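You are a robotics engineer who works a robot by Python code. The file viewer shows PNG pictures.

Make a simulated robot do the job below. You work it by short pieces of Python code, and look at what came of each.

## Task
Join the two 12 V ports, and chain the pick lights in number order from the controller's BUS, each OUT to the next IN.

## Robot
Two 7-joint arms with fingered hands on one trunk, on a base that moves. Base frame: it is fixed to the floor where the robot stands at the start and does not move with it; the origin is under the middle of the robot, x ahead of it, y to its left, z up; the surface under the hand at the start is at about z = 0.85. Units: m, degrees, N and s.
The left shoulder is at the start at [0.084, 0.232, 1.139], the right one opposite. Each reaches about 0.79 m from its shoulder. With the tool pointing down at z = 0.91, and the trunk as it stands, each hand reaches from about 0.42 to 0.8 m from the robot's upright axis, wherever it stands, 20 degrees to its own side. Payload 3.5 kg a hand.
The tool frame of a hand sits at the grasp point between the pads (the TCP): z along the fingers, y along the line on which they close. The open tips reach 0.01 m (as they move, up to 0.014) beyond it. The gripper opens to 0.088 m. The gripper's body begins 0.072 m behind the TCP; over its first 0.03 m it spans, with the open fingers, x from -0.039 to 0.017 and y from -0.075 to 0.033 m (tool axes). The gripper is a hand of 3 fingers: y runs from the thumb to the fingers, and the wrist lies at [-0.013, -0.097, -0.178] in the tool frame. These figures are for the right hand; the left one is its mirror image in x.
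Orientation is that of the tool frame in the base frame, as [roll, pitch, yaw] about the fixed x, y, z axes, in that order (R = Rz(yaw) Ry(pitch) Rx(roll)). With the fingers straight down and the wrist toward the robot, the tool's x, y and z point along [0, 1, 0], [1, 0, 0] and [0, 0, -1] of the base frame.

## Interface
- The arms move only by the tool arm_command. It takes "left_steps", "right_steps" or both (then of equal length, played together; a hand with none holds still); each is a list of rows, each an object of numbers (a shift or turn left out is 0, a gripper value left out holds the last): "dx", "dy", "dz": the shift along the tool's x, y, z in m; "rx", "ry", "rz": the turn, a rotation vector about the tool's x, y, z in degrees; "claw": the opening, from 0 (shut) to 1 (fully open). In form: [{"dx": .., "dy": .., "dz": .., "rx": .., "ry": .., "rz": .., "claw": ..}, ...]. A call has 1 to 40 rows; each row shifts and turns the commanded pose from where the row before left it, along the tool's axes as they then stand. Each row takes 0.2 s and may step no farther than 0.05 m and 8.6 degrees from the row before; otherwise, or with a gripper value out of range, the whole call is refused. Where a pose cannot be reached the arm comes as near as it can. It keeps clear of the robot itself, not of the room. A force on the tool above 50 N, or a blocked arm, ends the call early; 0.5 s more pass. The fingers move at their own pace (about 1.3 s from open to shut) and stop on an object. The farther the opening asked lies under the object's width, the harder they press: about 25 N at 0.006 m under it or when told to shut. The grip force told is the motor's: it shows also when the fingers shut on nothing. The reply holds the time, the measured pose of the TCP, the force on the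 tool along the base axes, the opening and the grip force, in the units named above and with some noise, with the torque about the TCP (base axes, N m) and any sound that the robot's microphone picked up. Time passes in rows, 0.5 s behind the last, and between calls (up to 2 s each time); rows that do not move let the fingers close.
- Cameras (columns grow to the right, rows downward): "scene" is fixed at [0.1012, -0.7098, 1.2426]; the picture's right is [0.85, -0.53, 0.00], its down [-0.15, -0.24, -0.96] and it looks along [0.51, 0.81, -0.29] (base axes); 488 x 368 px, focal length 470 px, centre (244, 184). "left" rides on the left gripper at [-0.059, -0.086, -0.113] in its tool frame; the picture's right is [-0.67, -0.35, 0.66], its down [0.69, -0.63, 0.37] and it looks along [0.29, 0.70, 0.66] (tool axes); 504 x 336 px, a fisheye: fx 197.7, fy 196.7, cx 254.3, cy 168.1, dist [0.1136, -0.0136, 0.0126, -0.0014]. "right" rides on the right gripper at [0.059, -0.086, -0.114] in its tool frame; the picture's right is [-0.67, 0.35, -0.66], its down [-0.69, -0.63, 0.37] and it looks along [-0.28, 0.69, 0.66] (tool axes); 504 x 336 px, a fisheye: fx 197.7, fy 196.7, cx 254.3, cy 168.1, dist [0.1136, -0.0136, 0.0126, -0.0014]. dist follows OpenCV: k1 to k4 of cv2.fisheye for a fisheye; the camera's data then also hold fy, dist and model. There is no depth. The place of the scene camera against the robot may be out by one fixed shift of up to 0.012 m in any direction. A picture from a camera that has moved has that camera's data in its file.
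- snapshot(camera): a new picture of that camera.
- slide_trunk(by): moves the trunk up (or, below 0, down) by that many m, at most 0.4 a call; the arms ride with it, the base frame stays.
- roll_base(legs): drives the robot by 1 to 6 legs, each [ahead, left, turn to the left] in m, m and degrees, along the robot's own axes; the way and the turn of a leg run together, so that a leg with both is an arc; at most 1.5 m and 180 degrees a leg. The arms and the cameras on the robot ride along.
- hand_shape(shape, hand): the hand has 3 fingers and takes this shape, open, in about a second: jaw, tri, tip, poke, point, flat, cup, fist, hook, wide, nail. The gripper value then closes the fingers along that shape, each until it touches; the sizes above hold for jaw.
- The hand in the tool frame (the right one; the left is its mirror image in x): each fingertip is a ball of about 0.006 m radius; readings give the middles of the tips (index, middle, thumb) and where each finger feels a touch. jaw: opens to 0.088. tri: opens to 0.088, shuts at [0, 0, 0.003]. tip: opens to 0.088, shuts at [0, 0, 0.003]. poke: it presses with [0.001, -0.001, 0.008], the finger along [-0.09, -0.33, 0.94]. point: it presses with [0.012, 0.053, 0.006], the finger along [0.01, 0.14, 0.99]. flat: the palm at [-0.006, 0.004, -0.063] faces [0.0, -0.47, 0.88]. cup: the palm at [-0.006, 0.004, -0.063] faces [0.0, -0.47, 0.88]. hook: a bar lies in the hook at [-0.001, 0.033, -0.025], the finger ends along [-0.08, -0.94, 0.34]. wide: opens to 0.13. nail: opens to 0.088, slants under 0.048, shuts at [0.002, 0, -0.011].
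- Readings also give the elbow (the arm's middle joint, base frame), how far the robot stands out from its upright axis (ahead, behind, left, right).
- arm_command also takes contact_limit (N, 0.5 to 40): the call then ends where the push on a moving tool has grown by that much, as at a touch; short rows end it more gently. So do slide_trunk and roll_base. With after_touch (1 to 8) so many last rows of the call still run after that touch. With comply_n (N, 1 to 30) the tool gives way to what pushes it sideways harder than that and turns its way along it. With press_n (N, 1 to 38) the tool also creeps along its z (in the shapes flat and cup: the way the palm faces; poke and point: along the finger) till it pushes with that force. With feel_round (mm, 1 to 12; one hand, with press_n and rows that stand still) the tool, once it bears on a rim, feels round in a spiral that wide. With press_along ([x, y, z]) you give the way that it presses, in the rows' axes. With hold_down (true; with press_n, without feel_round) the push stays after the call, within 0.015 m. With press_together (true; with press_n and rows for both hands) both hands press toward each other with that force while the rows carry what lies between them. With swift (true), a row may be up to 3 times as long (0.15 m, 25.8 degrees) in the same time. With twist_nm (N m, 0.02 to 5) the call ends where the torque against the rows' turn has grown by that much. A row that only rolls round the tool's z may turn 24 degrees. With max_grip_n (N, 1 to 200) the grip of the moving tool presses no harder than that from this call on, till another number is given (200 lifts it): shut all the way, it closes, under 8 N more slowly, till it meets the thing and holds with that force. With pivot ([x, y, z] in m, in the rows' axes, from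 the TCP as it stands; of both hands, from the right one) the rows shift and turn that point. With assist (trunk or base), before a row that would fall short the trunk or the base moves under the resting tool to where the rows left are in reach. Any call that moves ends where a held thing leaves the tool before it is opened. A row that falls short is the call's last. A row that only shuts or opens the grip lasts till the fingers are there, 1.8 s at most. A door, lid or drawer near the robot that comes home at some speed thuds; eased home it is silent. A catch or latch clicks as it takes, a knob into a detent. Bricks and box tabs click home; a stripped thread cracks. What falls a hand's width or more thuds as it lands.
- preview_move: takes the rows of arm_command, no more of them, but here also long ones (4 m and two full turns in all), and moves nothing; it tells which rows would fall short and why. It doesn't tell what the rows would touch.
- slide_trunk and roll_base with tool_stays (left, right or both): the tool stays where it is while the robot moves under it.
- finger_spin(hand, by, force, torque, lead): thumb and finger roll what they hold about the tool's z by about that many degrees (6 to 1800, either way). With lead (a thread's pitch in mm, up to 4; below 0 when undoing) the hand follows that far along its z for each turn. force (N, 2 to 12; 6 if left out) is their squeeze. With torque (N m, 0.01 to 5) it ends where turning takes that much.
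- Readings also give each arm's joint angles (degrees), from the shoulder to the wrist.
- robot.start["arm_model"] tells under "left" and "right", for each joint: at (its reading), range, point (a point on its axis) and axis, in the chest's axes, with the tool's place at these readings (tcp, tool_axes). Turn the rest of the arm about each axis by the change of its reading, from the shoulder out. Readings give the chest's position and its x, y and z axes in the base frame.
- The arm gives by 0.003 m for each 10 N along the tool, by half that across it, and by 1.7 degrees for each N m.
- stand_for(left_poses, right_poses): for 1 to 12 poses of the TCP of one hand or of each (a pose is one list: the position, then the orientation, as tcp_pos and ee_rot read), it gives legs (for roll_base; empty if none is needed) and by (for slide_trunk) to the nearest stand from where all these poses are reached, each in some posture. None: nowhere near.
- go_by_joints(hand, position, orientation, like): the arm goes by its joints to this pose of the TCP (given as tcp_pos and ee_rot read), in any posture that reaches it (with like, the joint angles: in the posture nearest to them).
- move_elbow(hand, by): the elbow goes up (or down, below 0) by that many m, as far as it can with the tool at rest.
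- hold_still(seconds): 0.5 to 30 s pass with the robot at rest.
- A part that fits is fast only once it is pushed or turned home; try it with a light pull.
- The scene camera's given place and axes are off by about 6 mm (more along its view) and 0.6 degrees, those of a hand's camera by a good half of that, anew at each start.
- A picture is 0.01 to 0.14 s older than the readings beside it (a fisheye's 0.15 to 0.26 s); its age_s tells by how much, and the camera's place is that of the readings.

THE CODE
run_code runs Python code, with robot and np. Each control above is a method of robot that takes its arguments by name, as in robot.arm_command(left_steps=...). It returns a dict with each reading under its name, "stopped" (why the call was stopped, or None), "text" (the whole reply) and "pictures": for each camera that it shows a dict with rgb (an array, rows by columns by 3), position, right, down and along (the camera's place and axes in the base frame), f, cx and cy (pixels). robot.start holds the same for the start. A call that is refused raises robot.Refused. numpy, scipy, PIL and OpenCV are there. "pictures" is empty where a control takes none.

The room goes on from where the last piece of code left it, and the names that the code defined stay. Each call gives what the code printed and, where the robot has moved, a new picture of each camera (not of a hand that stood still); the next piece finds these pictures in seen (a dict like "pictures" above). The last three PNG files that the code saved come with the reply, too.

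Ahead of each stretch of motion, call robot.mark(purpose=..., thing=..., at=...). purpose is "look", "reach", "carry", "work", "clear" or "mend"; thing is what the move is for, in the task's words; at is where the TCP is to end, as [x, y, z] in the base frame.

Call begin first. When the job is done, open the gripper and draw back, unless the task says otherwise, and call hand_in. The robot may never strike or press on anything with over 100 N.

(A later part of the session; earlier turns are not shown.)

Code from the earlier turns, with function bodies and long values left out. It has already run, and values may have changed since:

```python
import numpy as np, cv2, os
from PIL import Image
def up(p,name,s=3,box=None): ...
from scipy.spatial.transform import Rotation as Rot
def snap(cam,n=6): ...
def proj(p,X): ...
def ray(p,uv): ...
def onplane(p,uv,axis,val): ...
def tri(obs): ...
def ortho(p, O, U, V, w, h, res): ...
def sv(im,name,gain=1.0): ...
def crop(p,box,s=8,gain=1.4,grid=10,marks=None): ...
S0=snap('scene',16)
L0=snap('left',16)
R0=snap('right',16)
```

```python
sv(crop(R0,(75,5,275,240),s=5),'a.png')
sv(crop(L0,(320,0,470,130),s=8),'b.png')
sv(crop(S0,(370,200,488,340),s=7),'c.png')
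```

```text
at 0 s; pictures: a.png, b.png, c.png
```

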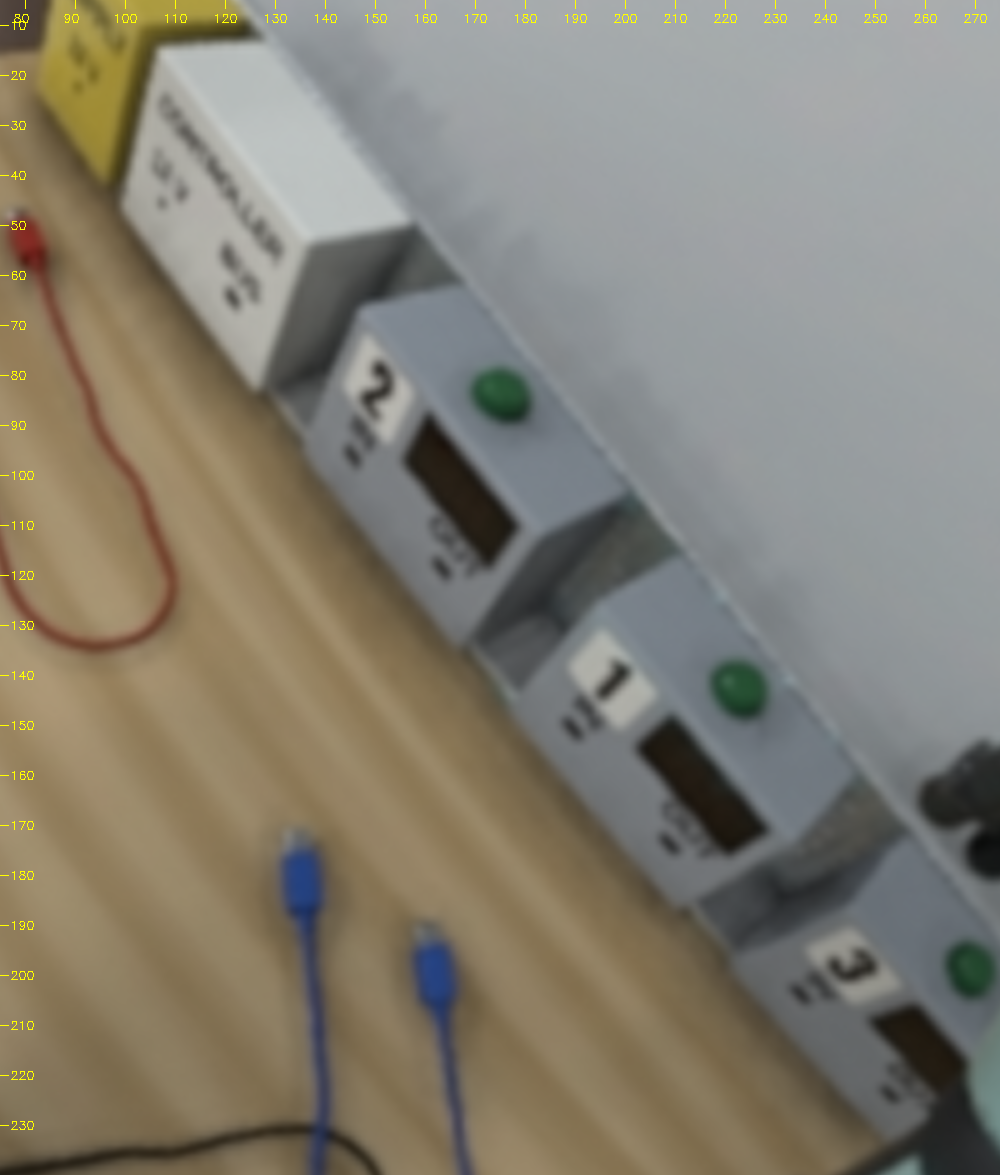

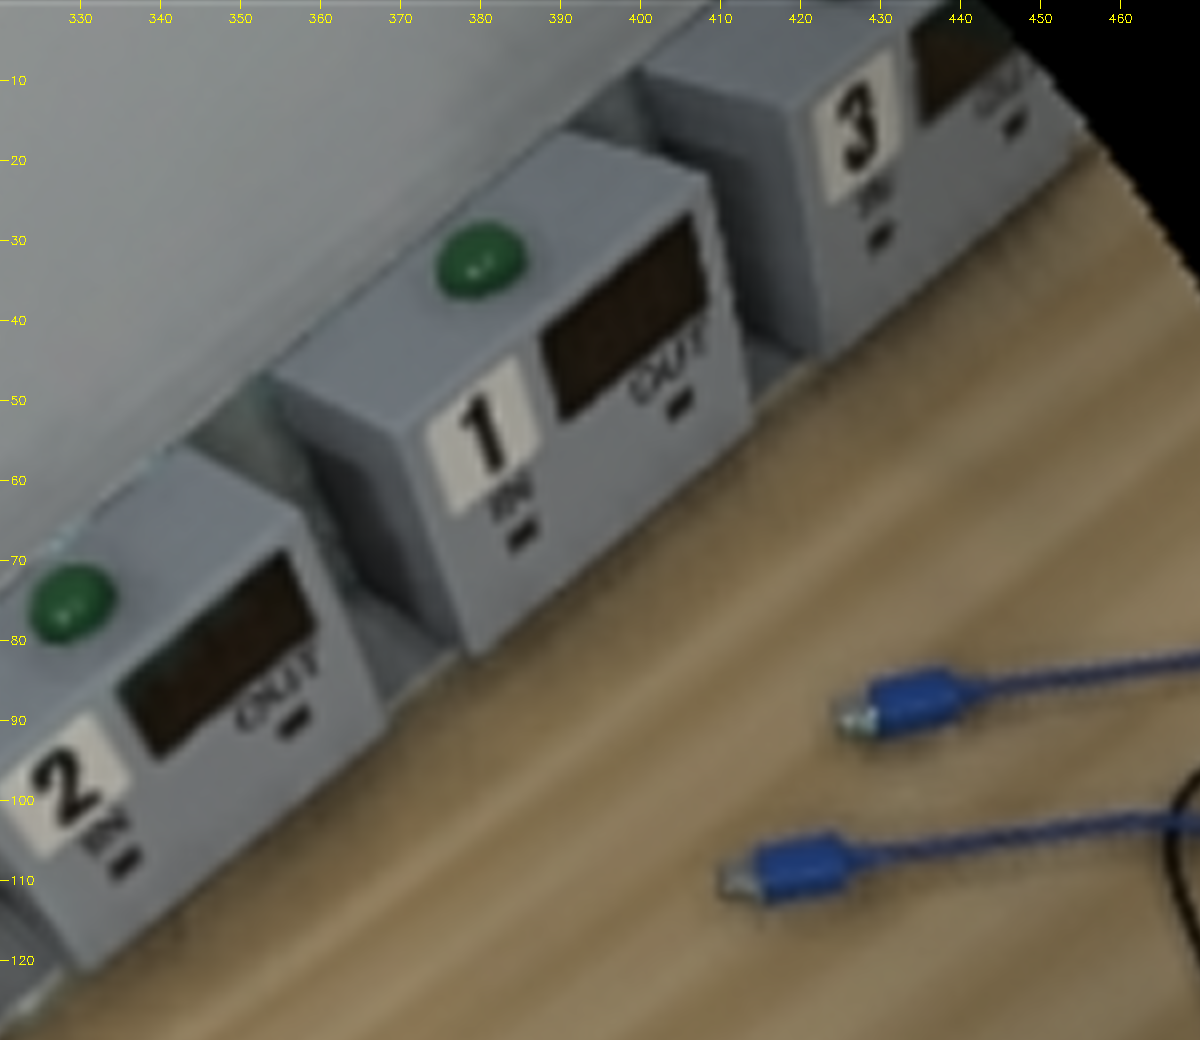

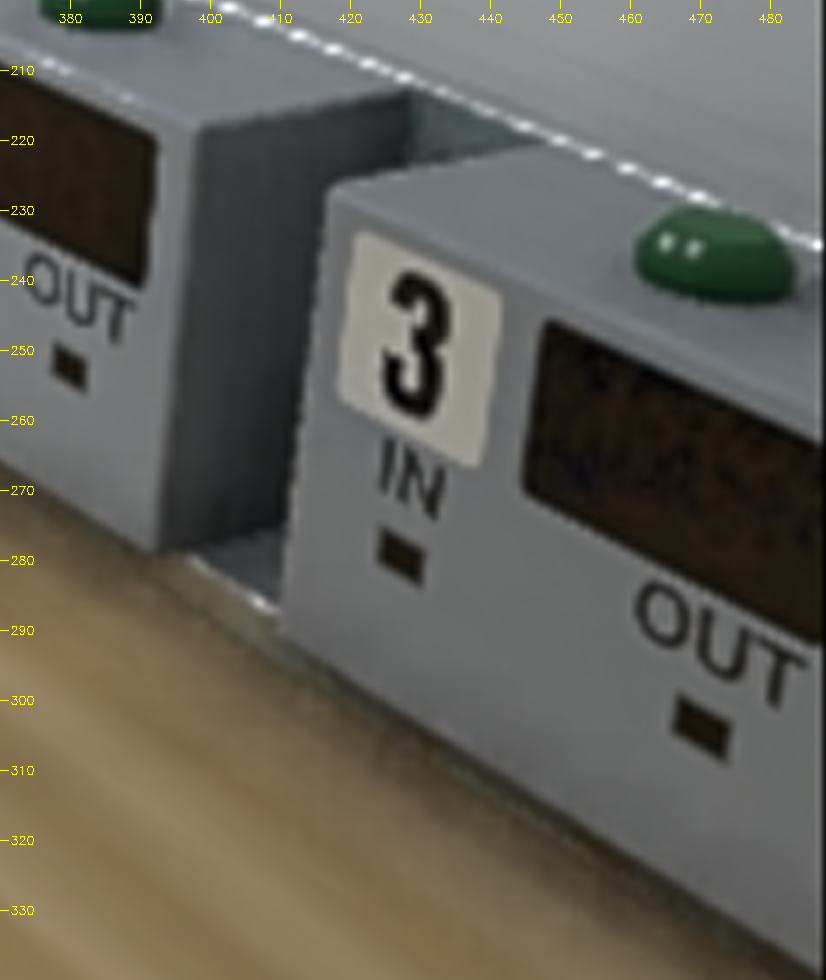

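```python
from scipy.optimize import least_squares
def gray(p): return p.get('rgbf',p['rgb'].astype(np.float32)).mean(2)
def darkc(p,uv,rad=3.0,it=4):
    g=gray(p);u,v=uv
    for k in range(it):
        s=np.arange(-rad,rad+.01,0.25);uu,vv=np.meshgrid(u+s,v+s)
        w=cv2.remap(g,uu.astype(np.float32),vv.astype(np.float32),cv2.INTER_LINEAR)
        m=np.hypot(uu-u,vv-v)<=rad
        hi=np.percentile(w[m],80);lo=w[m].min()
        ww=np.clip((hi-0.3*(hi-lo))-w,0,None)*m
        u=(ww*uu).sum()/ww.sum();v=(ww*vv).sum()/ww.sum()
    return np.array([u,v])
def colc(p,uv,col,rad=9,er=0):
    im=p.get('rgbf');u,v=uv
    s=np.arange(-rad,rad+.01,0.25);uu,vv=np.meshgrid(u+s,v+s)
    w=cv2.remap(im,uu.astype(np.float32),vv.astype(np.float32),cv2.INTER_LINEAR)
    r,g,b=w[...,0],w[...,1],w[...,2];t=r+g+b+1
    m={'g':(g-r)/t>0.08,'r':(r-g)/t>0.25,'b':(b-r)/t>0.15,'k':t<100}[col].astype(np.uint8)
    if er: m=cv2.morphologyEx(m,cv2.MORPH_OPEN,cv2.getStructuringElement(cv2.MORPH_ELLIPSE,(er,er)))
    return np.array([(m*uu).sum()/m.sum(),(m*vv).sum()/m.sum()])
names=['SUP','C12','BUS','2IN','2OUT','1IN','1OUT','3IN','3OUT']
oS=[(242.3,173.8),(259.7,184.0),(274.2,192.2),(299.8,206.6),(319.5,218),(351.7,236.4),(379.9,252.5),(427.2,279.5),(470.1,303.8)]
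oL=[(258.6,170.6),(284.0,149.9),(304.1,133.6),(335.6,107.8),(356.6,90.2),(385.2,67),(404.9,50.5),(430,29.6),(446.8,15.6)]
oR=[(91,22.5),(107.6,45.6),(121.8,64.8),(145.6,96),(163.5,118.5),(189.5,150.8),(208.8,174),(234.8,203.6),(253,224)]
OBS=[] # (view name, point name, uv, sigma)
VIEWS={'S0':S0,'L0':L0,'R0':R0}
for i,n in enumerate(names):
    for vn,o in(('S0',oS),('L0',oL),('R0',oR)):
        rad=2.0 if i<2 else (2.8 if vn!='S0' else [0,0,3,3.3,3.6,4,4.5,5.5,6.5][i])
        c=darkc(VIEWS[vn],o[i],rad); OBS.append((vn,n,c,0.25))
        if np.linalg.norm(c-o[i])>0.5: print(n,vn,o[i],c)
for n,col,d in [('dome2','g',{'S0':(325,174),'L0':(329,75.5),'R0':(175,84)}),('dome1','g',{'S0':(384.5,199.5),'L0':(380,32.5),'R0':(223,143)}),('dome3','g',{'S0':(472,236.5),'R0':(269,199)}),
   ('redA','r',{'S0':(233.5,198.5),'L0':(290,175.5),'R0':(80.5,53)}),('redB','r',{'S0':(208,200.5),'L0':(295,195),'R0':(55.5,56)}),
   ('grnA','g',{'S0':(178.5,230),'L0':(371.5,199.5),'R0':(32,123)}),('grnB','g',{'S0':(150,237.5),'L0':(393.5,219)}),
   ('bluA','b',{'S0':(277.8,266.5),'L0':(420.5,108.5),'R0':(135.5,181)}),('bluB','b',{'S0':(308.6,281.5),'L0':(434.5,87.8),'R0':(162,200)}),
   ('blkA','k',{'S0':(158,287.5),'L0':(487,174),'R0':(46,244)}),('blkB','k',{'S0':(143.5,309.3),'R0':(50,282)})]:
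    for vn,uv in d.items():
        c=colc(VIEWS[vn],uv,col,rad=13,er=0 if 'dome' in n else 17); OBS.append((vn,n,c,0.7)); print(n,vn,uv,c.round(1))
sv(crop(S0,(235,0,330,90),s=10),'a.png')
```

```text
SUP R0 (91, 22.5) [90.50621125 22.40820331]
dome2 S0 (325, 174) [324.8 174.9]
dome2 L0 (329, 75.5) [328.9  75.5]
dome2 R0 (175, 84) [175.2  83.9]
dome1 S0 (384.5, 199.5) [384.3 200. ]
dome1 L0 (380, 32.5) [380.   32.6]
dome1 R0 (223, 143) [222.9 142.7]
dome3 S0 (472, 236.5) [472.3 237. ]
dome3 R0 (269, 199) [269.2 198.9]
redA S0 (233.5, 198.5) [233.8 199.1]
redA L0 (290, 175.5) [290.1 175.5]
redA R0 (80.5, 53) [80.7 53.8]
redB S0 (208, 200.5) [208.1 201. ]
redB L0 (295, 195) [295.8 194.9]
redB R0 (55.5, 56) [55.5 57. ]
grnA S0 (178.5, 230) [177.4 229.6]
grnA L0 (371.5, 199.5) [371.1 199.5]
grnA R0 (32, 123) [ 30.9 123. ]
grnB S0 (150, 237.5) [148.5 236.6]
grnB L0 (393.5, 219) [393.  220.1]
bluA S0 (277.8, 266.5) [277.5 267.1]
bluA L0 (420.5, 108.5) [420.6 108.4]
bluA R0 (135.5, 181) [135.4 181.8]
bluB S0 (308.6, 281.5) [308.4 282.4]
bluB L0 (434.5, 87.8) [434.8  87.6]
bluB R0 (162, 200) [162.  200.2]
blkA S0 (158, 287.5) [160.  288.9]
blkA L0 (487, 174) [486.1 173.5]
blkA R0 (46, 244) [ 49.1 243.9]
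blkB S0 (143.5, 309.3) [143.4 311.2]
blkB R0 (50, 282) [ 52.3 281. ]
at 0 s; pictures: a.png
```

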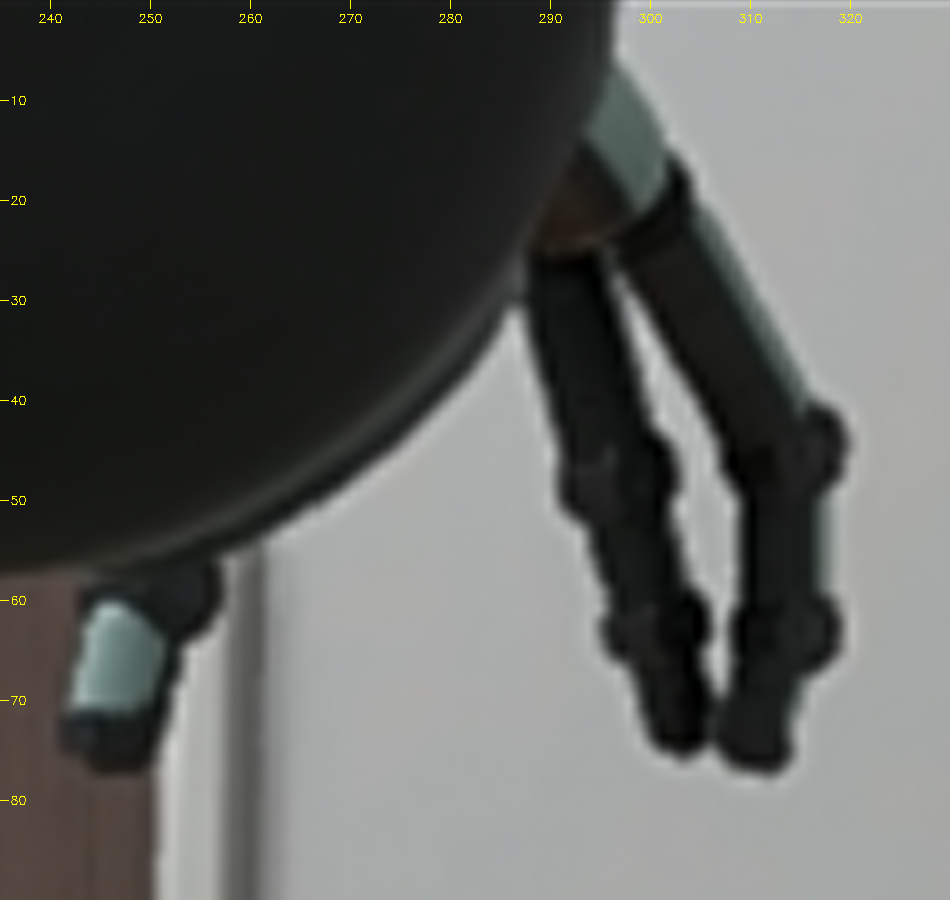

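```python
def RT(r,h): return np.array(r[h+'_tcp_pos'],float),Rot.from_euler('xyz',r[h+'_ee_rot'],degrees=True).as_matrix()
def corr(p,c):
    # c: 3 shift (camera axes, m), 3 rotvec (camera axes, rad)
    M=np.stack([p['right'],p['down'],p['along']],1)
    U,_,Vt=np.linalg.svd(M);M=U@Vt
    q=dict(p);q['position']=p['position']+M@c[:3];M2=M@Rot.from_rotvec(c[3:6]).as_matrix()
    q['right'],q['down'],q['along']=M2[:,0],M2[:,1],M2[:,2];return q
CAMOF={'S0':'scene','L0':'left','R0':'right'}
pr,Rr=RT(robot.start,'right');pl,Rl=RT(robot.start,'left')
ft=np.array(robot.start['right_fingertips'])
KNOWN=[('S0',pr+Rr@ft[0],np.array([302.8,72.0]),1.0),('S0',pr+Rr@ft[1],np.array([310.3,73.3]),1.0),('S0',pr+Rr@ft[2],np.array([246,73.0]),1.0)]
for vn,X,uv,s in KNOWN: print(proj(VIEWS[vn],X),uv)
sv(np.hstack([crop(R0,(195,140,305,290),s=6,gain=2,marks=[proj(R0,pr+Rr@f) for f in ft]),crop(L0,(200,140,310,290),s=6,gain=2,marks=[proj(L0,pl+Rl@np.array(f)) for f in robot.start['left_fingertips']])]),'a.png')
def BA(verbose=True):
    pts=sorted({o[1] for o in OBS});X0=[]
    for n in pts:
        ob=[(VIEWS[o[0]],o[2]) for o in OBS if o[1]==n]
        X0.append(PTS[n] if n in PTS else tri(ob)[0])
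    cams=['scene','left','right'];vs=[v for v in VIEWS if CAMOF[v]!='scene']
    def unpack(x):
        C={c:x[6*i:6*i+6] for i,c in enumerate(cams)};k=18
        D={v:x[k+6*i:k+6*i+6] for i,v in enumerate(vs)};k+=6*len(vs)
        P={n:x[k+3*i:k+3*i+3] for i,n in enumerate(pts)};k+=3*len(pts)
        return C,D,P,x[k:]
    def res(x,det=False):
        C,D,P,e=unpack(x);r=[];out=[]
        Q={v:corr(VIEWS[v],C[CAMOF[v]]+(D[v] if v in D else 0)) for v in VIEWS}
        for vn,n,uv,s in OBS:
            d=proj(Q[vn],P[n])-uv;r+=list(d/s);out.append((vn,n,d.round(2)))
        for vn,X,uv,s in KNOWN:
            d=proj(Q[vn],X)-uv;r+=list(d/s);out.append((vn,'known',d.round(2)))
        r+=list(C['scene'][:3]/np.array([.007,.007,.009]))+list(C['scene'][3:]/np.radians(0.5))
        for c in('left','right'): r+=list(C[c][:3]/.0025)+list(C[c][3:]/np.radians(0.3))
        for v in vs: r+=list(D[v][:3]/.0004)+list(D[v][3:]/np.radians(0.08))
        nrm=np.array([np.cos(e[0]),np.sin(e[0]),0])
        for n in names: r.append((P[n]@nrm-e[1])/0.0004)
        for n in names[3:]: r.append((P[n][2]-e[2])/0.0003)
        r.append((P['C12'][2]-P['BUS'][2])/0.0005)
        for n in('redA','redB','grnA','grnB','bluA','bluB'):
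            if n in P: r.append((P[n][2]-e[3])/0.001)
        return out if det else np.array(r)
    x0=np.concatenate([np.zeros(18+6*len(vs)),np.ravel(X0),[-0.12,0.74,0.9,0.857]])
    s=least_squares(res,x0,x_scale=1e-3,loss='soft_l1',f_scale=2)
    C,D,P,e=unpack(s.x)
    if verbose:
        print('cost',s.cost,len(s.fun))
        for c in C: print(c,(C[c][:3]*1000).round(1),np.degrees(C[c][3:]).round(2))
        print('face',np.degrees(e[0]),e[1:])
        for n in P: print(n,P[n].round(4))
        print([o for o in res(s.x,True) if np.abs(o[2]).max()>0.6])
    return C,D,P,e
PTS={}
CC,DD,PTS,EE=BA()
```

```text
[302.52501359  64.03657372] [302.8  72. ]
[309.70741179  65.04200765] [310.3  73.3]
[245.49968442  65.21197739] [246.  73.]
cost 8.044930990570794 172
scene [-6.  -4.6 -0.4] [ 0.45  0.61 -0.56]
left [ 1.   0.5 -3.3] [-0.01  0.5  -0.04]
right [-1.2 -2.3  1.7] [ 0.29 -0.02  0.02]
face -7.567856800115652 [0.72971041 0.90484342 0.86055532]
1IN [ 0.7206 -0.1166  0.9049]
1OUT [ 0.7101 -0.1955  0.9048]
2IN [0.7456 0.0709 0.9048]
2OUT [ 0.7351 -0.0081  0.9049]
3IN [ 0.6958 -0.304   0.9048]
3OUT [ 0.6852 -0.3829  0.9049]
BUS [0.7613 0.1895 0.9051]
C12 [0.7719 0.2687 0.9051]
SUP [0.7861 0.3771 0.9052]
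blkA [ 0.3618 -0.0362  0.8575]
blkB [ 0.3139 -0.0855  0.8563]
bluA [ 0.5769 -0.0758  0.8603]
bluB [ 0.5871 -0.1515  0.8605]
dome1 [ 0.7498 -0.1605  0.9851]
dome2 [0.7746 0.0271 0.9853]
dome3 [ 0.7244 -0.3482  0.9855]
grnA [0.4968 0.1844 0.8609]
grnB [0.4271 0.1786 0.8609]
redA [0.7178 0.3111 0.8604]
redB [0.6509 0.3311 0.8604]
[]
at 0 s; pictures: a.png
```

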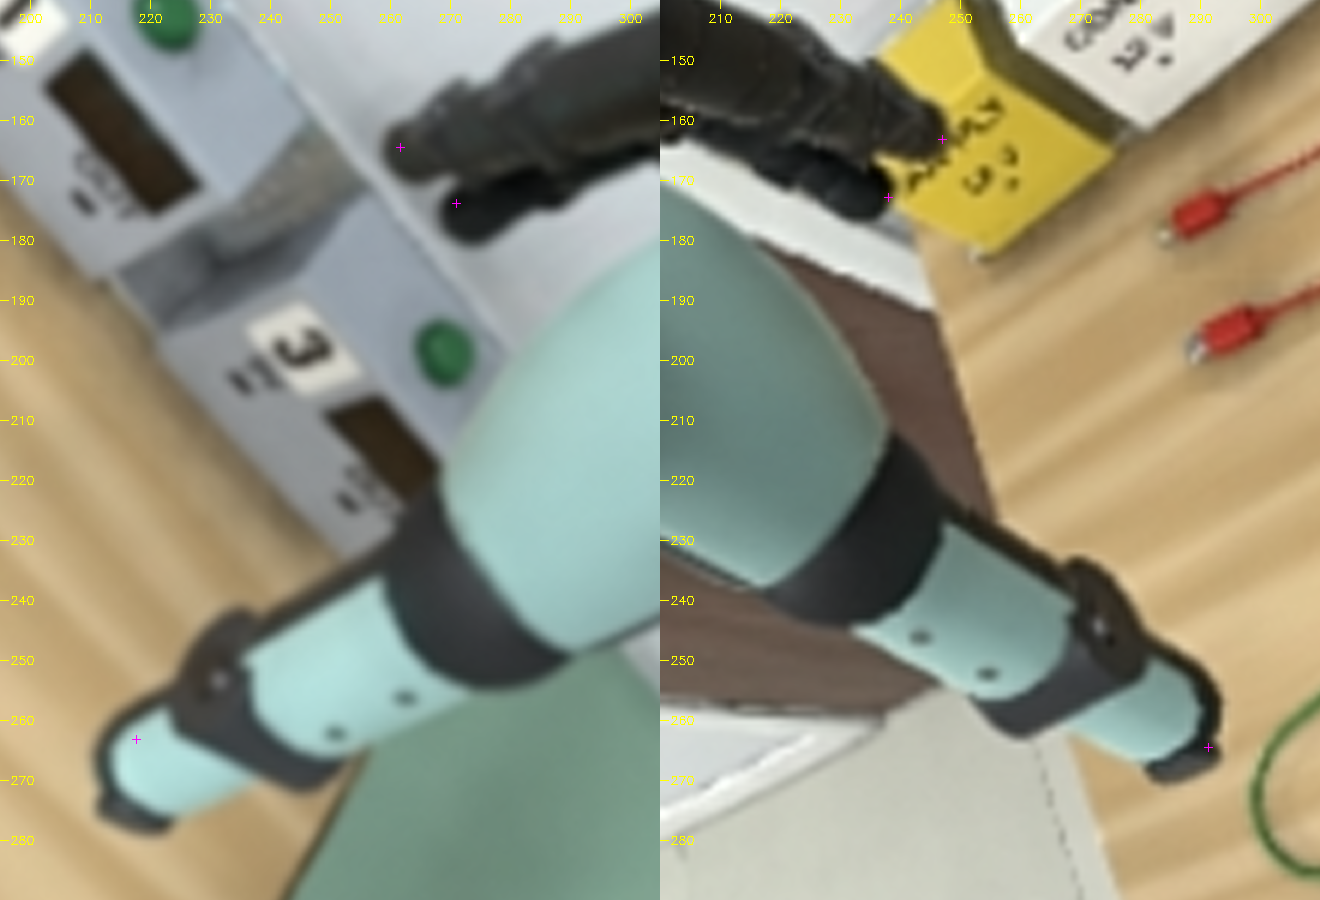

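```python
def Q(vn): return corr(VIEWS[vn],CC[CAMOF[vn]]+DD.get(vn,0))
def topview(p,c,z,half=0.04,res=0.00025,gain=1.8):
    im=ortho(p,[c[0]+half,c[1]+half,z],[0,-1,0],[-1,0,0],2*half,2*half,res)
    im=np.ascontiguousarray(np.clip(im*gain,0,255).astype(np.uint8));n=im.shape[0]
    for k in range(0,n,int(round(0.01/res))):
        cv2.line(im,(k,0),(k,6),(255,255,0),1);cv2.line(im,(0,k),(6,k),(255,255,0),1)
    cv2.drawMarker(im,(n//2,n//2),(255,0,255),cv2.MARKER_CROSS,7,1)
    return im
rows=[]
for vn in('S0','L0','R0'):
    rows.append(np.hstack([topview(Q(vn),PTS[n],PTS[n][2]) for n in('blkA','blkB','bluA','bluB')]))
sv(np.vstack(rows),'a.png')
rows=[]
for vn in('S0','L0','R0'):
    rows.append(np.hstack([topview(Q(vn),PTS[n],PTS[n][2]) for n in('redA','redB','grnA','grnB')]))
sv(np.vstack(rows),'b.png')
sv(np.vstack([crop(S0,(120,275,180,322),s=14,gain=2.5),crop(S0,(135,215,195,252),s=14,gain=1.8)]),'c.png')
```

```text
at 0 s; pictures: a.png, b.png, c.png
```

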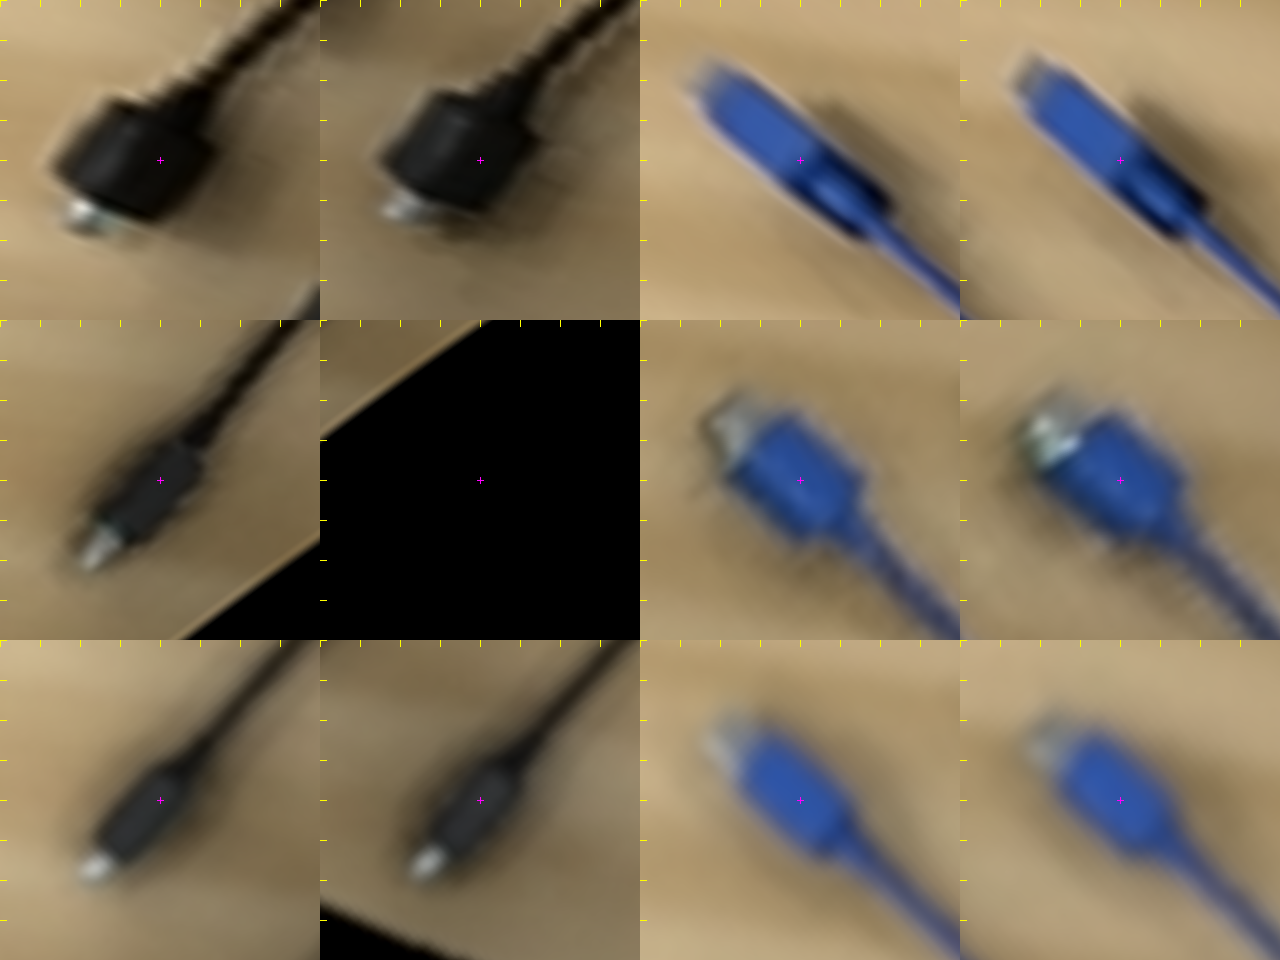

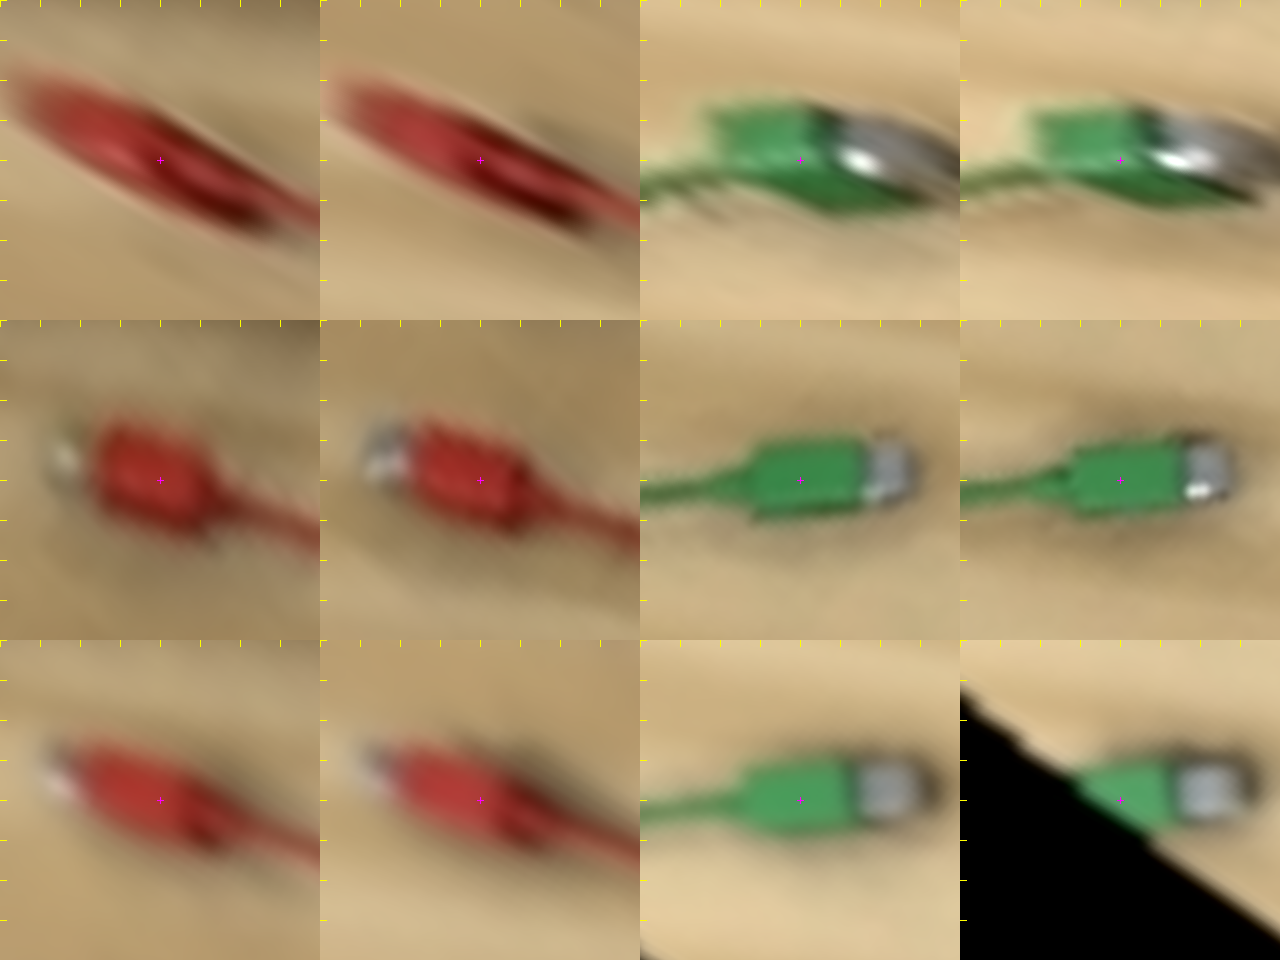

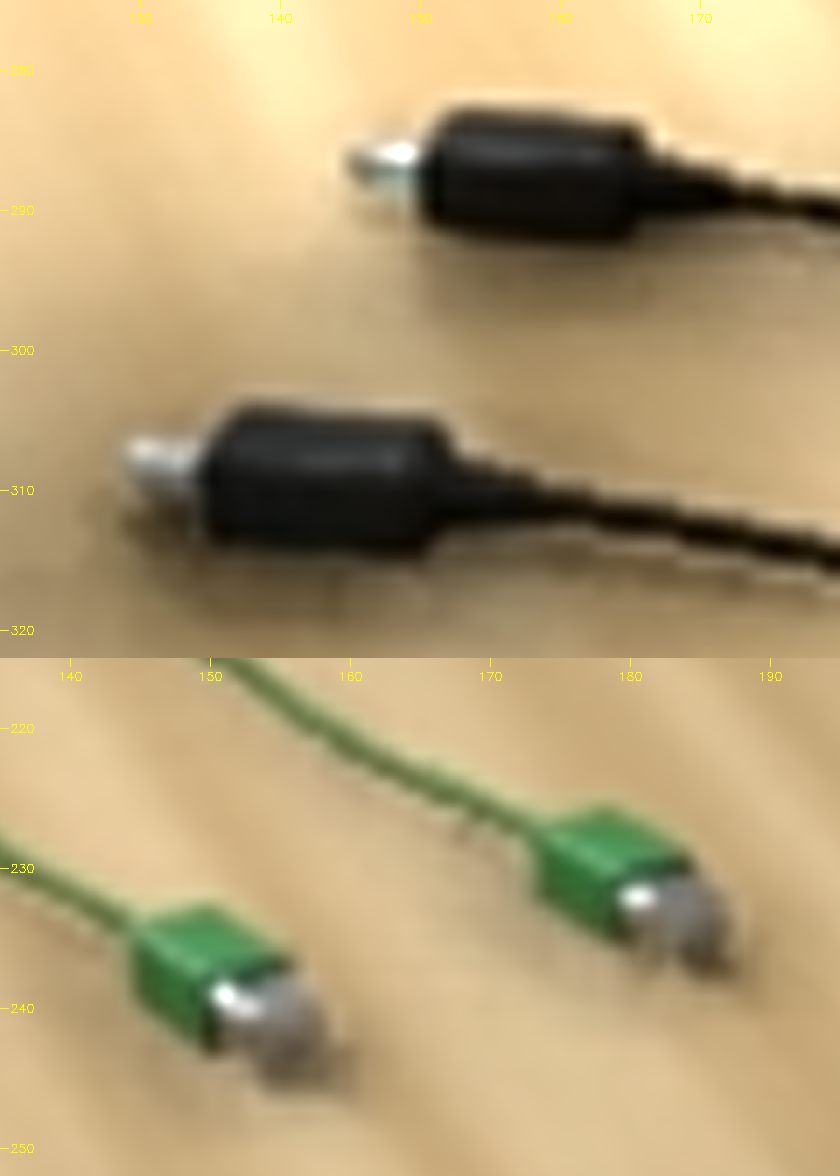

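```python
AM=robot.start['arm_model']
def rotm(a,t):
    K=np.array([[0,-a[2],a[1]],[a[2],0,-a[0]],[-a[1],a[0],0]]);return np.eye(3)+np.sin(t)*K+(1-np.cos(t))*K@K
MD={}
for h in('left','right'):
    m=AM[h];ax=np.array(m['axis']);ax/=np.linalg.norm(ax,axis=1)[:,None]
    T=np.array(m['tool_axes']).T;U,_,Vt=np.linalg.svd(T)
    MD[h]=dict(q0=np.radians(m['at']),rng=np.radians(m['range']),pt=np.array(m['point']),ax=ax,tcp=np.array(m['tcp']),R=U@Vt)
def chest(r): 
    A=np.array(r['chest axes']).T;U,_,Vt=np.linalg.svd(A);return np.array(r['chest position']),U@Vt
CH0=chest(robot.start)
def fk(h,q,ch):
    m=MD[h];R=ch[1].copy();t=ch[0].copy();P=[];A=[]
    for i in range(7):
        P.append(R@m['pt'][i]+t);A.append(R@m['ax'][i])
        Ri=rotm(m['ax'][i],q[i]-m['q0'][i]);t=t+R@(m['pt'][i]-Ri@m['pt'][i]);R=R@Ri
    return R@m['tcp']+t,R@m['R'],np.array(P),np.array(A)
def ik(h,p,R,q,ch,it=60,margin=np.radians(3)):
    m=MD[h];q=q.copy()
    for k in range(it):
        pp,RR,P,A=fk(h,q,ch)
        e=np.concatenate([p-pp,0.25*Rot.from_matrix(R@RR.T).as_rotvec()])
        if np.linalg.norm(e)<2e-4: break
        J=np.vstack([np.cross(A,pp-P).T,0.25*A.T])
        dq=J.T@np.linalg.solve(J@J.T+2e-4*np.eye(6),e)
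        s=np.abs(dq).max()
        if s>0.3:dq*=0.3/s
        q=np.clip(q+dq,m['rng'][:,0]+margin,m['rng'][:,1]-margin)
    return q,np.linalg.norm(e)
for h in MD:
    p,R,P,A=fk(h,MD[h]['q0'],CH0);print(h,p,Rot.from_matrix(R).as_euler('xyz',degrees=True),P.round(3))
def grip(phi,side,tilt):
    # phi heading of plug, side +1: tool y to the plug's left (thumb right); -1 thumb left; tilt: fingers lean toward the tip
    f=np.array([np.cos(np.radians(phi)),np.sin(np.radians(phi)),0]);l=np.array([-f[1],f[0],0])
    z=np.sin(np.radians(tilt))*f+np.cos(np.radians(tilt))*np.array([0,0,-1.]);y=side*l
    return np.stack([np.cross(y,z),y,z],1)
def eul(R): return list(Rot.from_matrix(R).as_euler('xyz',degrees=True))
FA=np.degrees(EE[0]);NRM=np.array([np.cos(EE[0]),np.sin(EE[0]),0]);LAT=np.array([-NRM[1],NRM[0],0]);UP=np.array([0,0,1.])
HEAD={'blkA':135,'blkB':139,'bluA':49,'bluB':51,'redA':72,'redB':72,'grnA':-86,'grnB':-86}
for h in('left','right'):
    for side in(1,-1):
        for n in ['SUP','C12','BUS','2IN','2OUT','1IN','1OUT','3IN']:
            r=robot.stand_for(**{h+'_poses':[list(PTS[n]-0.015*NRM)+eul(grip(FA,side,25))]})
            print(h,side,n,{k:v for k,v in r.items() if k in('legs','by')} if isinstance(r,dict) else r)
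print(r)
```

```text
left [0.4307513  0.25932668 1.24001337] [1.79877549e+02 3.63280158e-02 9.00494963e+01] [[0.061 0.173 1.117]
 [0.084 0.232 1.139]
 [0.117 0.31  1.17 ]
 [0.211 0.479 1.26 ]
 [0.261 0.425 1.322]
 [0.333 0.272 1.418]
 [0.367 0.272 1.374]]
right [ 0.48106908 -0.18288017  1.22151849] [ 1.79924658e+02 -2.80821215e-02  9.00236031e+01] [[ 0.061 -0.173  1.117]
 [ 0.083 -0.231  1.143]
 [ 0.13  -0.297  1.183]
 [ 0.257 -0.43   1.291]
 [ 0.311 -0.364  1.336]
 [ 0.384 -0.196  1.399]
 [ 0.417 -0.196  1.355]]
left 1 SUP {'legs': [[0.0, 0.075, 0.0], [0.0, 0.0, -15.0]], 'by': -0.2}
left 1 C12 {'legs': [[0.0, 0.0, -15.0]], 'by': -0.1}
left 1 BUS {'legs': [[0.0, 0.0, -15.0]], 'by': -0.1}
left 1 2IN {'legs': [[0.0, 0.0, -15.0]], 'by': -0.2}
left 1 2OUT {'legs': [[0.0, -0.15, 0.0], [0.0, 0.0, -15.0]], 'by': -0.1}
left 1 1IN {'legs': [[0.0, -0.15, 0.0], [0.0, 0.0, -15.0]], 'by': -0.1}
left 1 1OUT {'legs': [[-0.075, -0.075, 0.0], [0.0, 0.0, -60.0]], 'by': -0.1}
left 1 3IN {'legs': [[0.0, 0.0, -90.0]], 'by': 0.0}
left -1 SUP {'legs': [[0.075, 0.45, 0.0], [0.0, 0.0, -15.0]], 'by': -0.1}
left -1 C12 {'legs': [[0.0, 0.225, 0.0], [0.0, 0.0, -30.0]], 'by': -0.2}
left -1 BUS {'legs': [[0.0, 0.15, 0.0], [0.0, 0.0, -30.0]], 'by': -0.1}
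left -1 2IN {'legs': [[0.0, 0.0, -15.0]], 'by': -0.2}
left -1 2OUT {'legs': [[0.0, 0.0, -15.0]], 'by': -0.2}
left -1 1IN {'legs': [[0.0, -0.15, 0.0], [0.0, 0.0, -15.0]], 'by': -0.1}
left -1 1OUT {'legs': [[0.0, -0.15, 0.0], [0.0, 0.0, -15.0]], 'by': -0.1}
left -1 3IN {'legs': [[-0.075, -0.075, 0.0], [0.0, 0.0, -60.0]], 'by': -0.1}
right 1 SUP {'legs': [[0.0, 0.3, 0.0], [0.0, 0.0, 30.0]], 'by': -0.2}
right 1 C12 {'legs': [[0.0, 0.075, 0.0], [0.0, 0.0, 60.0]], 'by': 0.0}
right 1 BUS {'legs': [[0.0, 0.225, 0.0], [0.0, 0.0, 15.0]], 'by': -0.2}
right 1 2IN {'legs': [[0.0, 0.15, 0.0], [0.0, 0.0, 15.0]], 'by': -0.1}
right 1 2OUT {'legs': [[0.0, 0.15, 0.0], [0.0, 0.0, 15.0]], 'by': -0.1}
right 1 1IN {'legs': [], 'by': -0.2}
right 1 1OUT {'legs': [], 'by': -0.2}
right 1 3IN {'legs': [], 'by': -0.2}
right -1 SUP {'legs': [[0.075, 0.675, 0.0]], 'by': -0.2}
right -1 C12 {'legs': [[0.0, 0.15, 0.0], [0.0, 0.0, 60.0]], 'by': -0.2}
right -1 BUS {'legs': [[0.0, 0.075, 0.0], [0.0, 0.0, 60.0]], 'by': -0.1}
right -1 2IN {'legs': [[0.0, 0.225, 0.0], [0.0, 0.0, 15.0]], 'by': -0.2}
right -1 2OUT {'legs': [[0.0, 0.225, 0.0], [0.0, 0.0, 15.0]], 'by': -0.1}
right -1 1IN {'legs': [[0.0, 0.15, 0.0], [0.0, 0.0, 15.0]], 'by': -0.1}
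right -1 1OUT {'legs': [[0.0, 0.075, 0.0]], 'by': -0.2}
right -1 3IN {'legs': [], 'by': -0.2}
{'stopped': None, 'text': 'legs: []\nby: -0.2', 'legs': [], 'by': -0.2, 'pictures': {}}
at 0 s; pictures: scene
```

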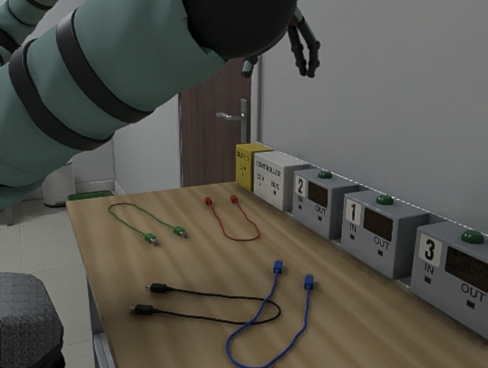

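```python
def step(p0,R0_,p1,R1_):
    d=R0_.T@(p1-p0);rv=np.degrees(Rot.from_matrix(R0_.T@R1_).as_rotvec())
    return dict(dx=float(d[0]),dy=float(d[1]),dz=float(d[2]),rx=float(rv[0]),ry=float(rv[1]),rz=float(rv[2]))
def prev(h,poses,p0=None,R0_=None):
    rows=[];p,R=(p0,R0_)
    for p1,R1 in poses: rows.append(step(p,R,p1,R1));p,R=p1,R1
    return robot.preview_move(**{h+'_steps':rows})
r=prev('left',[(PTS['BUS']-0.015*NRM,grip(FA,-1,25))],pl,Rl);print(r)
r=prev('left',[(PTS['BUS']-0.015*NRM,grip(FA,1,25))],pl,Rl);print(r['text'])
r=prev('right',[(PTS['3IN']-0.015*NRM,grip(FA,1,25))],pr,Rr);print(r['text'])
for h,p0,R0_ in(('left',pl,Rl),('right',pr,Rr)):
    for n in HEAD:
        for side in(1,-1):
            r=prev(h,[(PTS[n],grip(HEAD[n],side,25))],p0,R0_);print(h,n,side,r['text'].replace('\n',' | ')[:330])
```

```text
ll short: row 1 (row 1: the arm would meet the robot's body; short by 0.035 m and 4.0 degrees; the last pose is in reach with the trunk moved by -0.05 m; with assist the robot looks for a place from which the rows are in reach) | left fingertips at the last pose, as now bent (base frame): [[0.399, -0.003, 0.855
left blkB 1 every row is in reach | left fingertips at the last pose, as now bent (base frame): [[0.277, -0.118, 0.857], [0.286, -0.127, 0.851], [0.346, -0.047, 0.856]]
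left blkB -1 left hand would fall short: row 1 (row 1: the arm would meet the robot's body; short by 0.108 m and 11.0 degrees; another posture of the arm reaches the last pose; with assist the robot looks for a place from which the rows are in reach) | left fingertips at the last pose, as now bent (base frame): [[0.348, -0.05, 0.853], [0.339
left bluA 1 left hand would fall short: row 1 (row 1: the arm would meet the robot's body; short by 0.226 m and 61.0 degrees; no clear posture reaches the last pose from here; it does with the base 0.2 m ahead and 0.0 to the left; with assist the robot looks for a place from which the rows are in reach) | left fingertips at the last pose, a
left bluA -1 every row is in reach | left fingertips at the last pose, as now bent (base frame): [[0.611, -0.11, 0.858], [0.62, -0.101, 0.863], [0.539, -0.042, 0.861]]
left bluB 1 left hand would fall short: row 1 (row 1: the arm would meet the robot's body; short by 0.268 m and 65.0 degrees; no clear posture reaches the last pose from here; it does with the base 0.141 m ahead and -0.141 to the left; with assist the robot looks for a place from which the rows are in reach) | left fingertips at the last po
left bluB -1 every row is in reach | left fingertips at the last pose, as now bent (base frame): [[0.622, -0.185, 0.858], [0.631, -0.175, 0.863], [0.548, -0.119, 0.861]]
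left redA 1 left hand would fall short: row 1 (row 1: joint 3, 7 at its end (1 is at the shoulder); short by 0.206 m and 70.0 degrees; no clear posture reaches the last pose from here; it does with the base 0.1 m ahead and 0.0 to the left and the trunk moved by -0.15; with assist the robot looks for a place from which the rows are in reach)
left redA -1 every row is in reach | left fingertips at the last pose, as now bent (base frame): [[0.763, 0.293, 0.859], [0.768, 0.305, 0.864], [0.67, 0.327, 0.862]]
left redB 1 left hand would fall short: row 1 (row 1: joint 3, 7 at its end (1 is at the shoulder); short by 0.214 m and 79.0 degrees; the last pose is in reach with the trunk moved by -0.2 m; with assist the robot looks for a place from which the rows are in reach) | left fingertips at the last pose, as now bent (base frame): [[0.606, 0.35
left redB -1 every row is in reach | left fingertips at the last pose, as now bent (base frame): [[0.696, 0.313, 0.859], [0.701, 0.325, 0.864], [0.603, 0.347, 0.861]]
left grnA 1 every row is in reach | left fingertips at the last pose, as now bent (base frame): [[0.546, 0.183, 0.863], [0.546, 0.195, 0.856], [0.447, 0.181, 0.861]]
left grnA -1 every row is in reach | left fingertips at the last pose, as now bent (base frame): [[0.447, 0.185, 0.858], [0.447, 0.172, 0.863], [0.546, 0.188, 0.862]]
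left grnB 1 every row is in reach | left fingertips at the last pose, as now bent (base frame): [[0.476, 0.177, 0.863], [0.476, 0.19, 0.856], [0.377, 0.175, 0.861]]
left grnB -1 every row is in reach | left fingertips at the last pose, as now bent (base frame): [[0.378, 0.18, 0.858], [0.378, 0.166, 0.863], [0.477, 0.182, 0.861]]
right blkA 1 every row is in reach | right fingertips at the last pose, as now bent (base frame): [[0.33, -0.074, 0.856], [0.32, -0.065, 0.861], [0.397, -0.001, 0.859]]
right blkA -1 every row is in reach | right fingertips at the last pose, as now bent (base frame): [[0.393, 0.002, 0.86], [0.402, -0.006, 0.853], [0.327, -0.072, 0.859]]
right blkB 1 every row is in reach | right fingertips at the last pose, as now bent (base frame): [[0.285, -0.125, 0.854], [0.274, -0.118, 0.859], [0.347, -0.048, 0.858]]
right blkB -1 every row is in reach | right fingertips at the last pose, as now bent (base frame): [[0.342, -0.045, 0.859], [0.352, -0.053, 0.852], [0.281, -0.123, 0.857]]
right bluA 1 right hand would fall short: row 1 (row 1: joint 7 at its end (1 is at the shoulder); short by 0.262 m and 96.0 degrees; another posture of the arm reaches the last pose; with assist the robot looks for a place from which the rows are in reach) | right fingertips at the last pose, as now bent (base frame): [[0.538, -0.047, 0.859
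right bluA -1 every row is in reach | right fingertips at the last pose, as now bent (base frame): [[0.618, -0.104, 0.863], [0.61, -0.114, 0.856], [0.54, -0.043, 0.862]]
right bluB 1 right hand would fall short: row 1 (row 1: joint 7 at its end (1 is at the shoulder); short by 0.263 m and 102.0 degrees; another posture of the arm reaches the last pose; with assist the robot looks for a place from which the rows are in reach) | right fingertips at the last pose, as now bent (base frame): [[0.547, -0.124, 0.85
right bluB -1 every row is in reach | right fingertips at the last pose, as now bent (base frame): [[0.629, -0.178, 0.863], [0.622, -0.189, 0.856], [0.549, -0.12, 0.862]]
right redA 1 right hand would fall short: row 1 (row 1: joint 7 at its end (1 is at the shoulder); short by 0.447 m and 112.0 degrees; no clear posture reaches the last pose from here; it does with the base 0.212 m ahead and 0.212 to the left and the trunk moved by -0.15; with assist the robot looks for a place from which the rows are in rea
right redA -1 right hand would fall short: row 1 (row 1: the arm is stretched; short by 0.174 m and 9.0 degrees; no clear posture reaches the last pose from here; it does with the base 0.141 m ahead and 0.141 to the left; with assist the robot looks for a place from which the rows are in reach) | right fingertips at the last pose, as now bent
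right redB 1 right hand would fall short: row 1 (row 1: joint 7 at its end (1 is at the shoulder); short by 0.42 m and 106.0 degrees; no clear posture reaches the last pose from here; it does with the base 0.141 m ahead and 0.141 to the left and the trunk moved by -0.15; with assist the robot looks for a place from which the rows are in reac
right redB -1 right hand would fall short: row 1 (row 1: the arm would meet the robot's body; short by 0.144 m and 7.0 degrees; no clear posture reaches the last pose from here; it does with the base 0.141 m ahead and 0.141 to the left; with assist the robot looks for a place from which the rows are in reach) | right fingertips at the last po
right grnA 1 right hand would fall short: row 1 (row 1: the arm would meet the robot's body; short by 0.044 m and 2.0 degrees; no clear posture reaches the last pose from here; it does with the base 0.071 m ahead and 0.071 to the left; it does with the tool turned by [15.0, 1.0, 0.0] degrees about the base axes; with assist the robot looks f
right grnA -1 right hand would fall short: row 1 (row 1: the arm would meet the robot's body; short by 0.235 m and 80.0 degrees; no clear posture reaches the last pose from here; it does with the base 0.141 m ahead and 0.141 to the left; with assist the robot looks for a place from which the rows are in reach) | right fingertips at the last p
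right grnB 1 right hand would fall short: row 1 (row 1: the arm would meet the robot's body; short by 0.044 m and 2.0 degrees; no clear posture reaches the last pose from here; it does with the base 0.071 m ahead and 0.071 to the left; it does with the tool turned by [10.0, 10.0, -4.0] degrees about the base axes; with assist the robot looks
right grnB -1 right hand would fall short: row 1 (row 1: the arm would meet the robot's body; short by 0.227 m and 78.0 degrees; no clear posture reaches the last pose from here; it does with the base 0.141 m ahead and 0.141 to the left; with assist the robot looks for a place from which the rows are in reach) | right fingertips at the last p
at 0 s; pictures: scene
```

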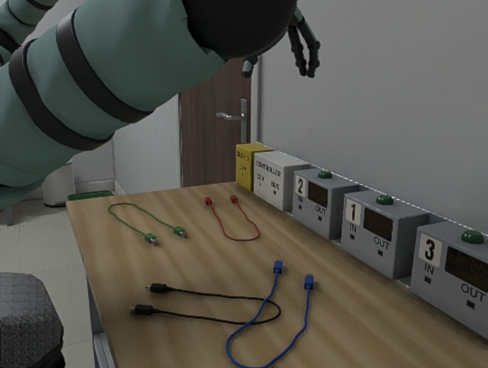

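```python
rng=np.random.default_rng(0)
def anyik(h,p,R,ch,n=25):
    best=(None,9);m=MD[h];sols=[]
    for k in range(n):
        q0=m['q0'] if k==0 else rng.uniform(m['rng'][:,0],m['rng'][:,1])
        q,e=ik(h,p,R,q0,ch,it=80)
        if e<best[1]:best=(q,e)
        if e<1e-3: sols.append(q)
    return best,sols
def short(t): return t.split('| ')[0].split('\n')[0].replace('; with assist the robot looks for a place from which the rows are in reach','').replace('(1 is at the shoulder)','')
for h,p0,R0_,ns in(('left',pl,Rl,['SUP','C12','BUS','2IN']),('right',pr,Rr,['2OUT','1IN','1OUT','3IN'])):
    for n in ns:
        for side in(1,-1):
            P_,R_=PTS[n]-0.015*NRM,grip(FA,side,25)
            r=prev(h,[(P_,R_)],p0,R0_);b,s=anyik(h,P_,R_,CH0,8)
            print(h,n,side,'model e=%.3f'%b[1],short(r['text'])[-230:])
```

```text
left SUP 1 model e=0.005 left hand would fall short: row 1 (row 1: the arm is stretched; short by 0.006 m and 1.0 degrees; the last pose is in reach with the trunk moved by -0.1 m)
left SUP -1 model e=0.081 ft hand would fall short: row 1 (row 1: the arm is stretched; short by 0.097 m and 20.0 degrees; no clear posture reaches the last pose from here; it does with the base 0.1 m ahead and 0.0 to the left and the trunk moved by -0.15)
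left C12 1 model e=0.000 every row is in reach
left C12 -1 model e=0.043 left hand would fall short: row 1 (row 1: the arm is stretched; short by 0.052 m and 11.0 degrees; the last pose is in reach with the trunk moved by -0.15 m)
left BUS 1 model e=0.000 every row is in reach
left BUS -1 model e=0.024 left hand would fall short: row 1 (row 1: the arm is stretched; short by 0.029 m and 6.0 degrees; the last pose is in reach with the trunk moved by -0.2 m)
left 2IN 1 model e=0.015 left hand would fall short: row 1 (row 1: the arm is stretched; short by 0.014 m and 2.0 degrees; the last pose is in reach with the trunk moved by -0.15 m)
left 2IN -1 model e=0.011 left hand would fall short: row 1 (row 1: the arm is stretched; short by 0.012 m and 2.0 degrees; the last pose is in reach with the trunk moved by -0.15 m)
right 2OUT 1 model e=0.000 right hand would fall short: row 1 (row 1: joint 7 at its end ; short by 0.183 m and 36.0 degrees; another posture of the arm reaches the last pose)
right 2OUT -1 model e=0.063 ht hand would fall short: row 1 (row 1: the arm is stretched; short by 0.065 m and 15.0 degrees; no clear posture reaches the last pose from here; it does with the base 0.1 m ahead and 0.0 to the left and the trunk moved by -0.15)
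right 1IN 1 model e=0.000 right hand would fall short: row 1 (row 1: joint 7 at its end ; short by 0.191 m and 42.0 degrees; another posture of the arm reaches the last pose)
right 1IN -1 model e=0.007 right hand would fall short: row 1 (row 1: the arm is stretched; short by 0.007 m and 2.0 degrees; the last pose is in reach with the trunk moved by -0.15 m)
right 1OUT 1 model e=0.000 right hand would fall short: row 1 (row 1: joint 7 at its end ; short by 0.209 m and 48.0 degrees; another posture of the arm reaches the last pose)
right 1OUT -1 model e=0.000 every row is in reach
right 3IN 1 model e=0.000 right hand would fall short: row 1 (row 1: joint 7 at its end ; short by 0.248 m and 54.0 degrees; another posture of the arm reaches the last pose)
right 3IN -1 model e=0.000 every row is in reach
at 0 s; pictures: scene
```

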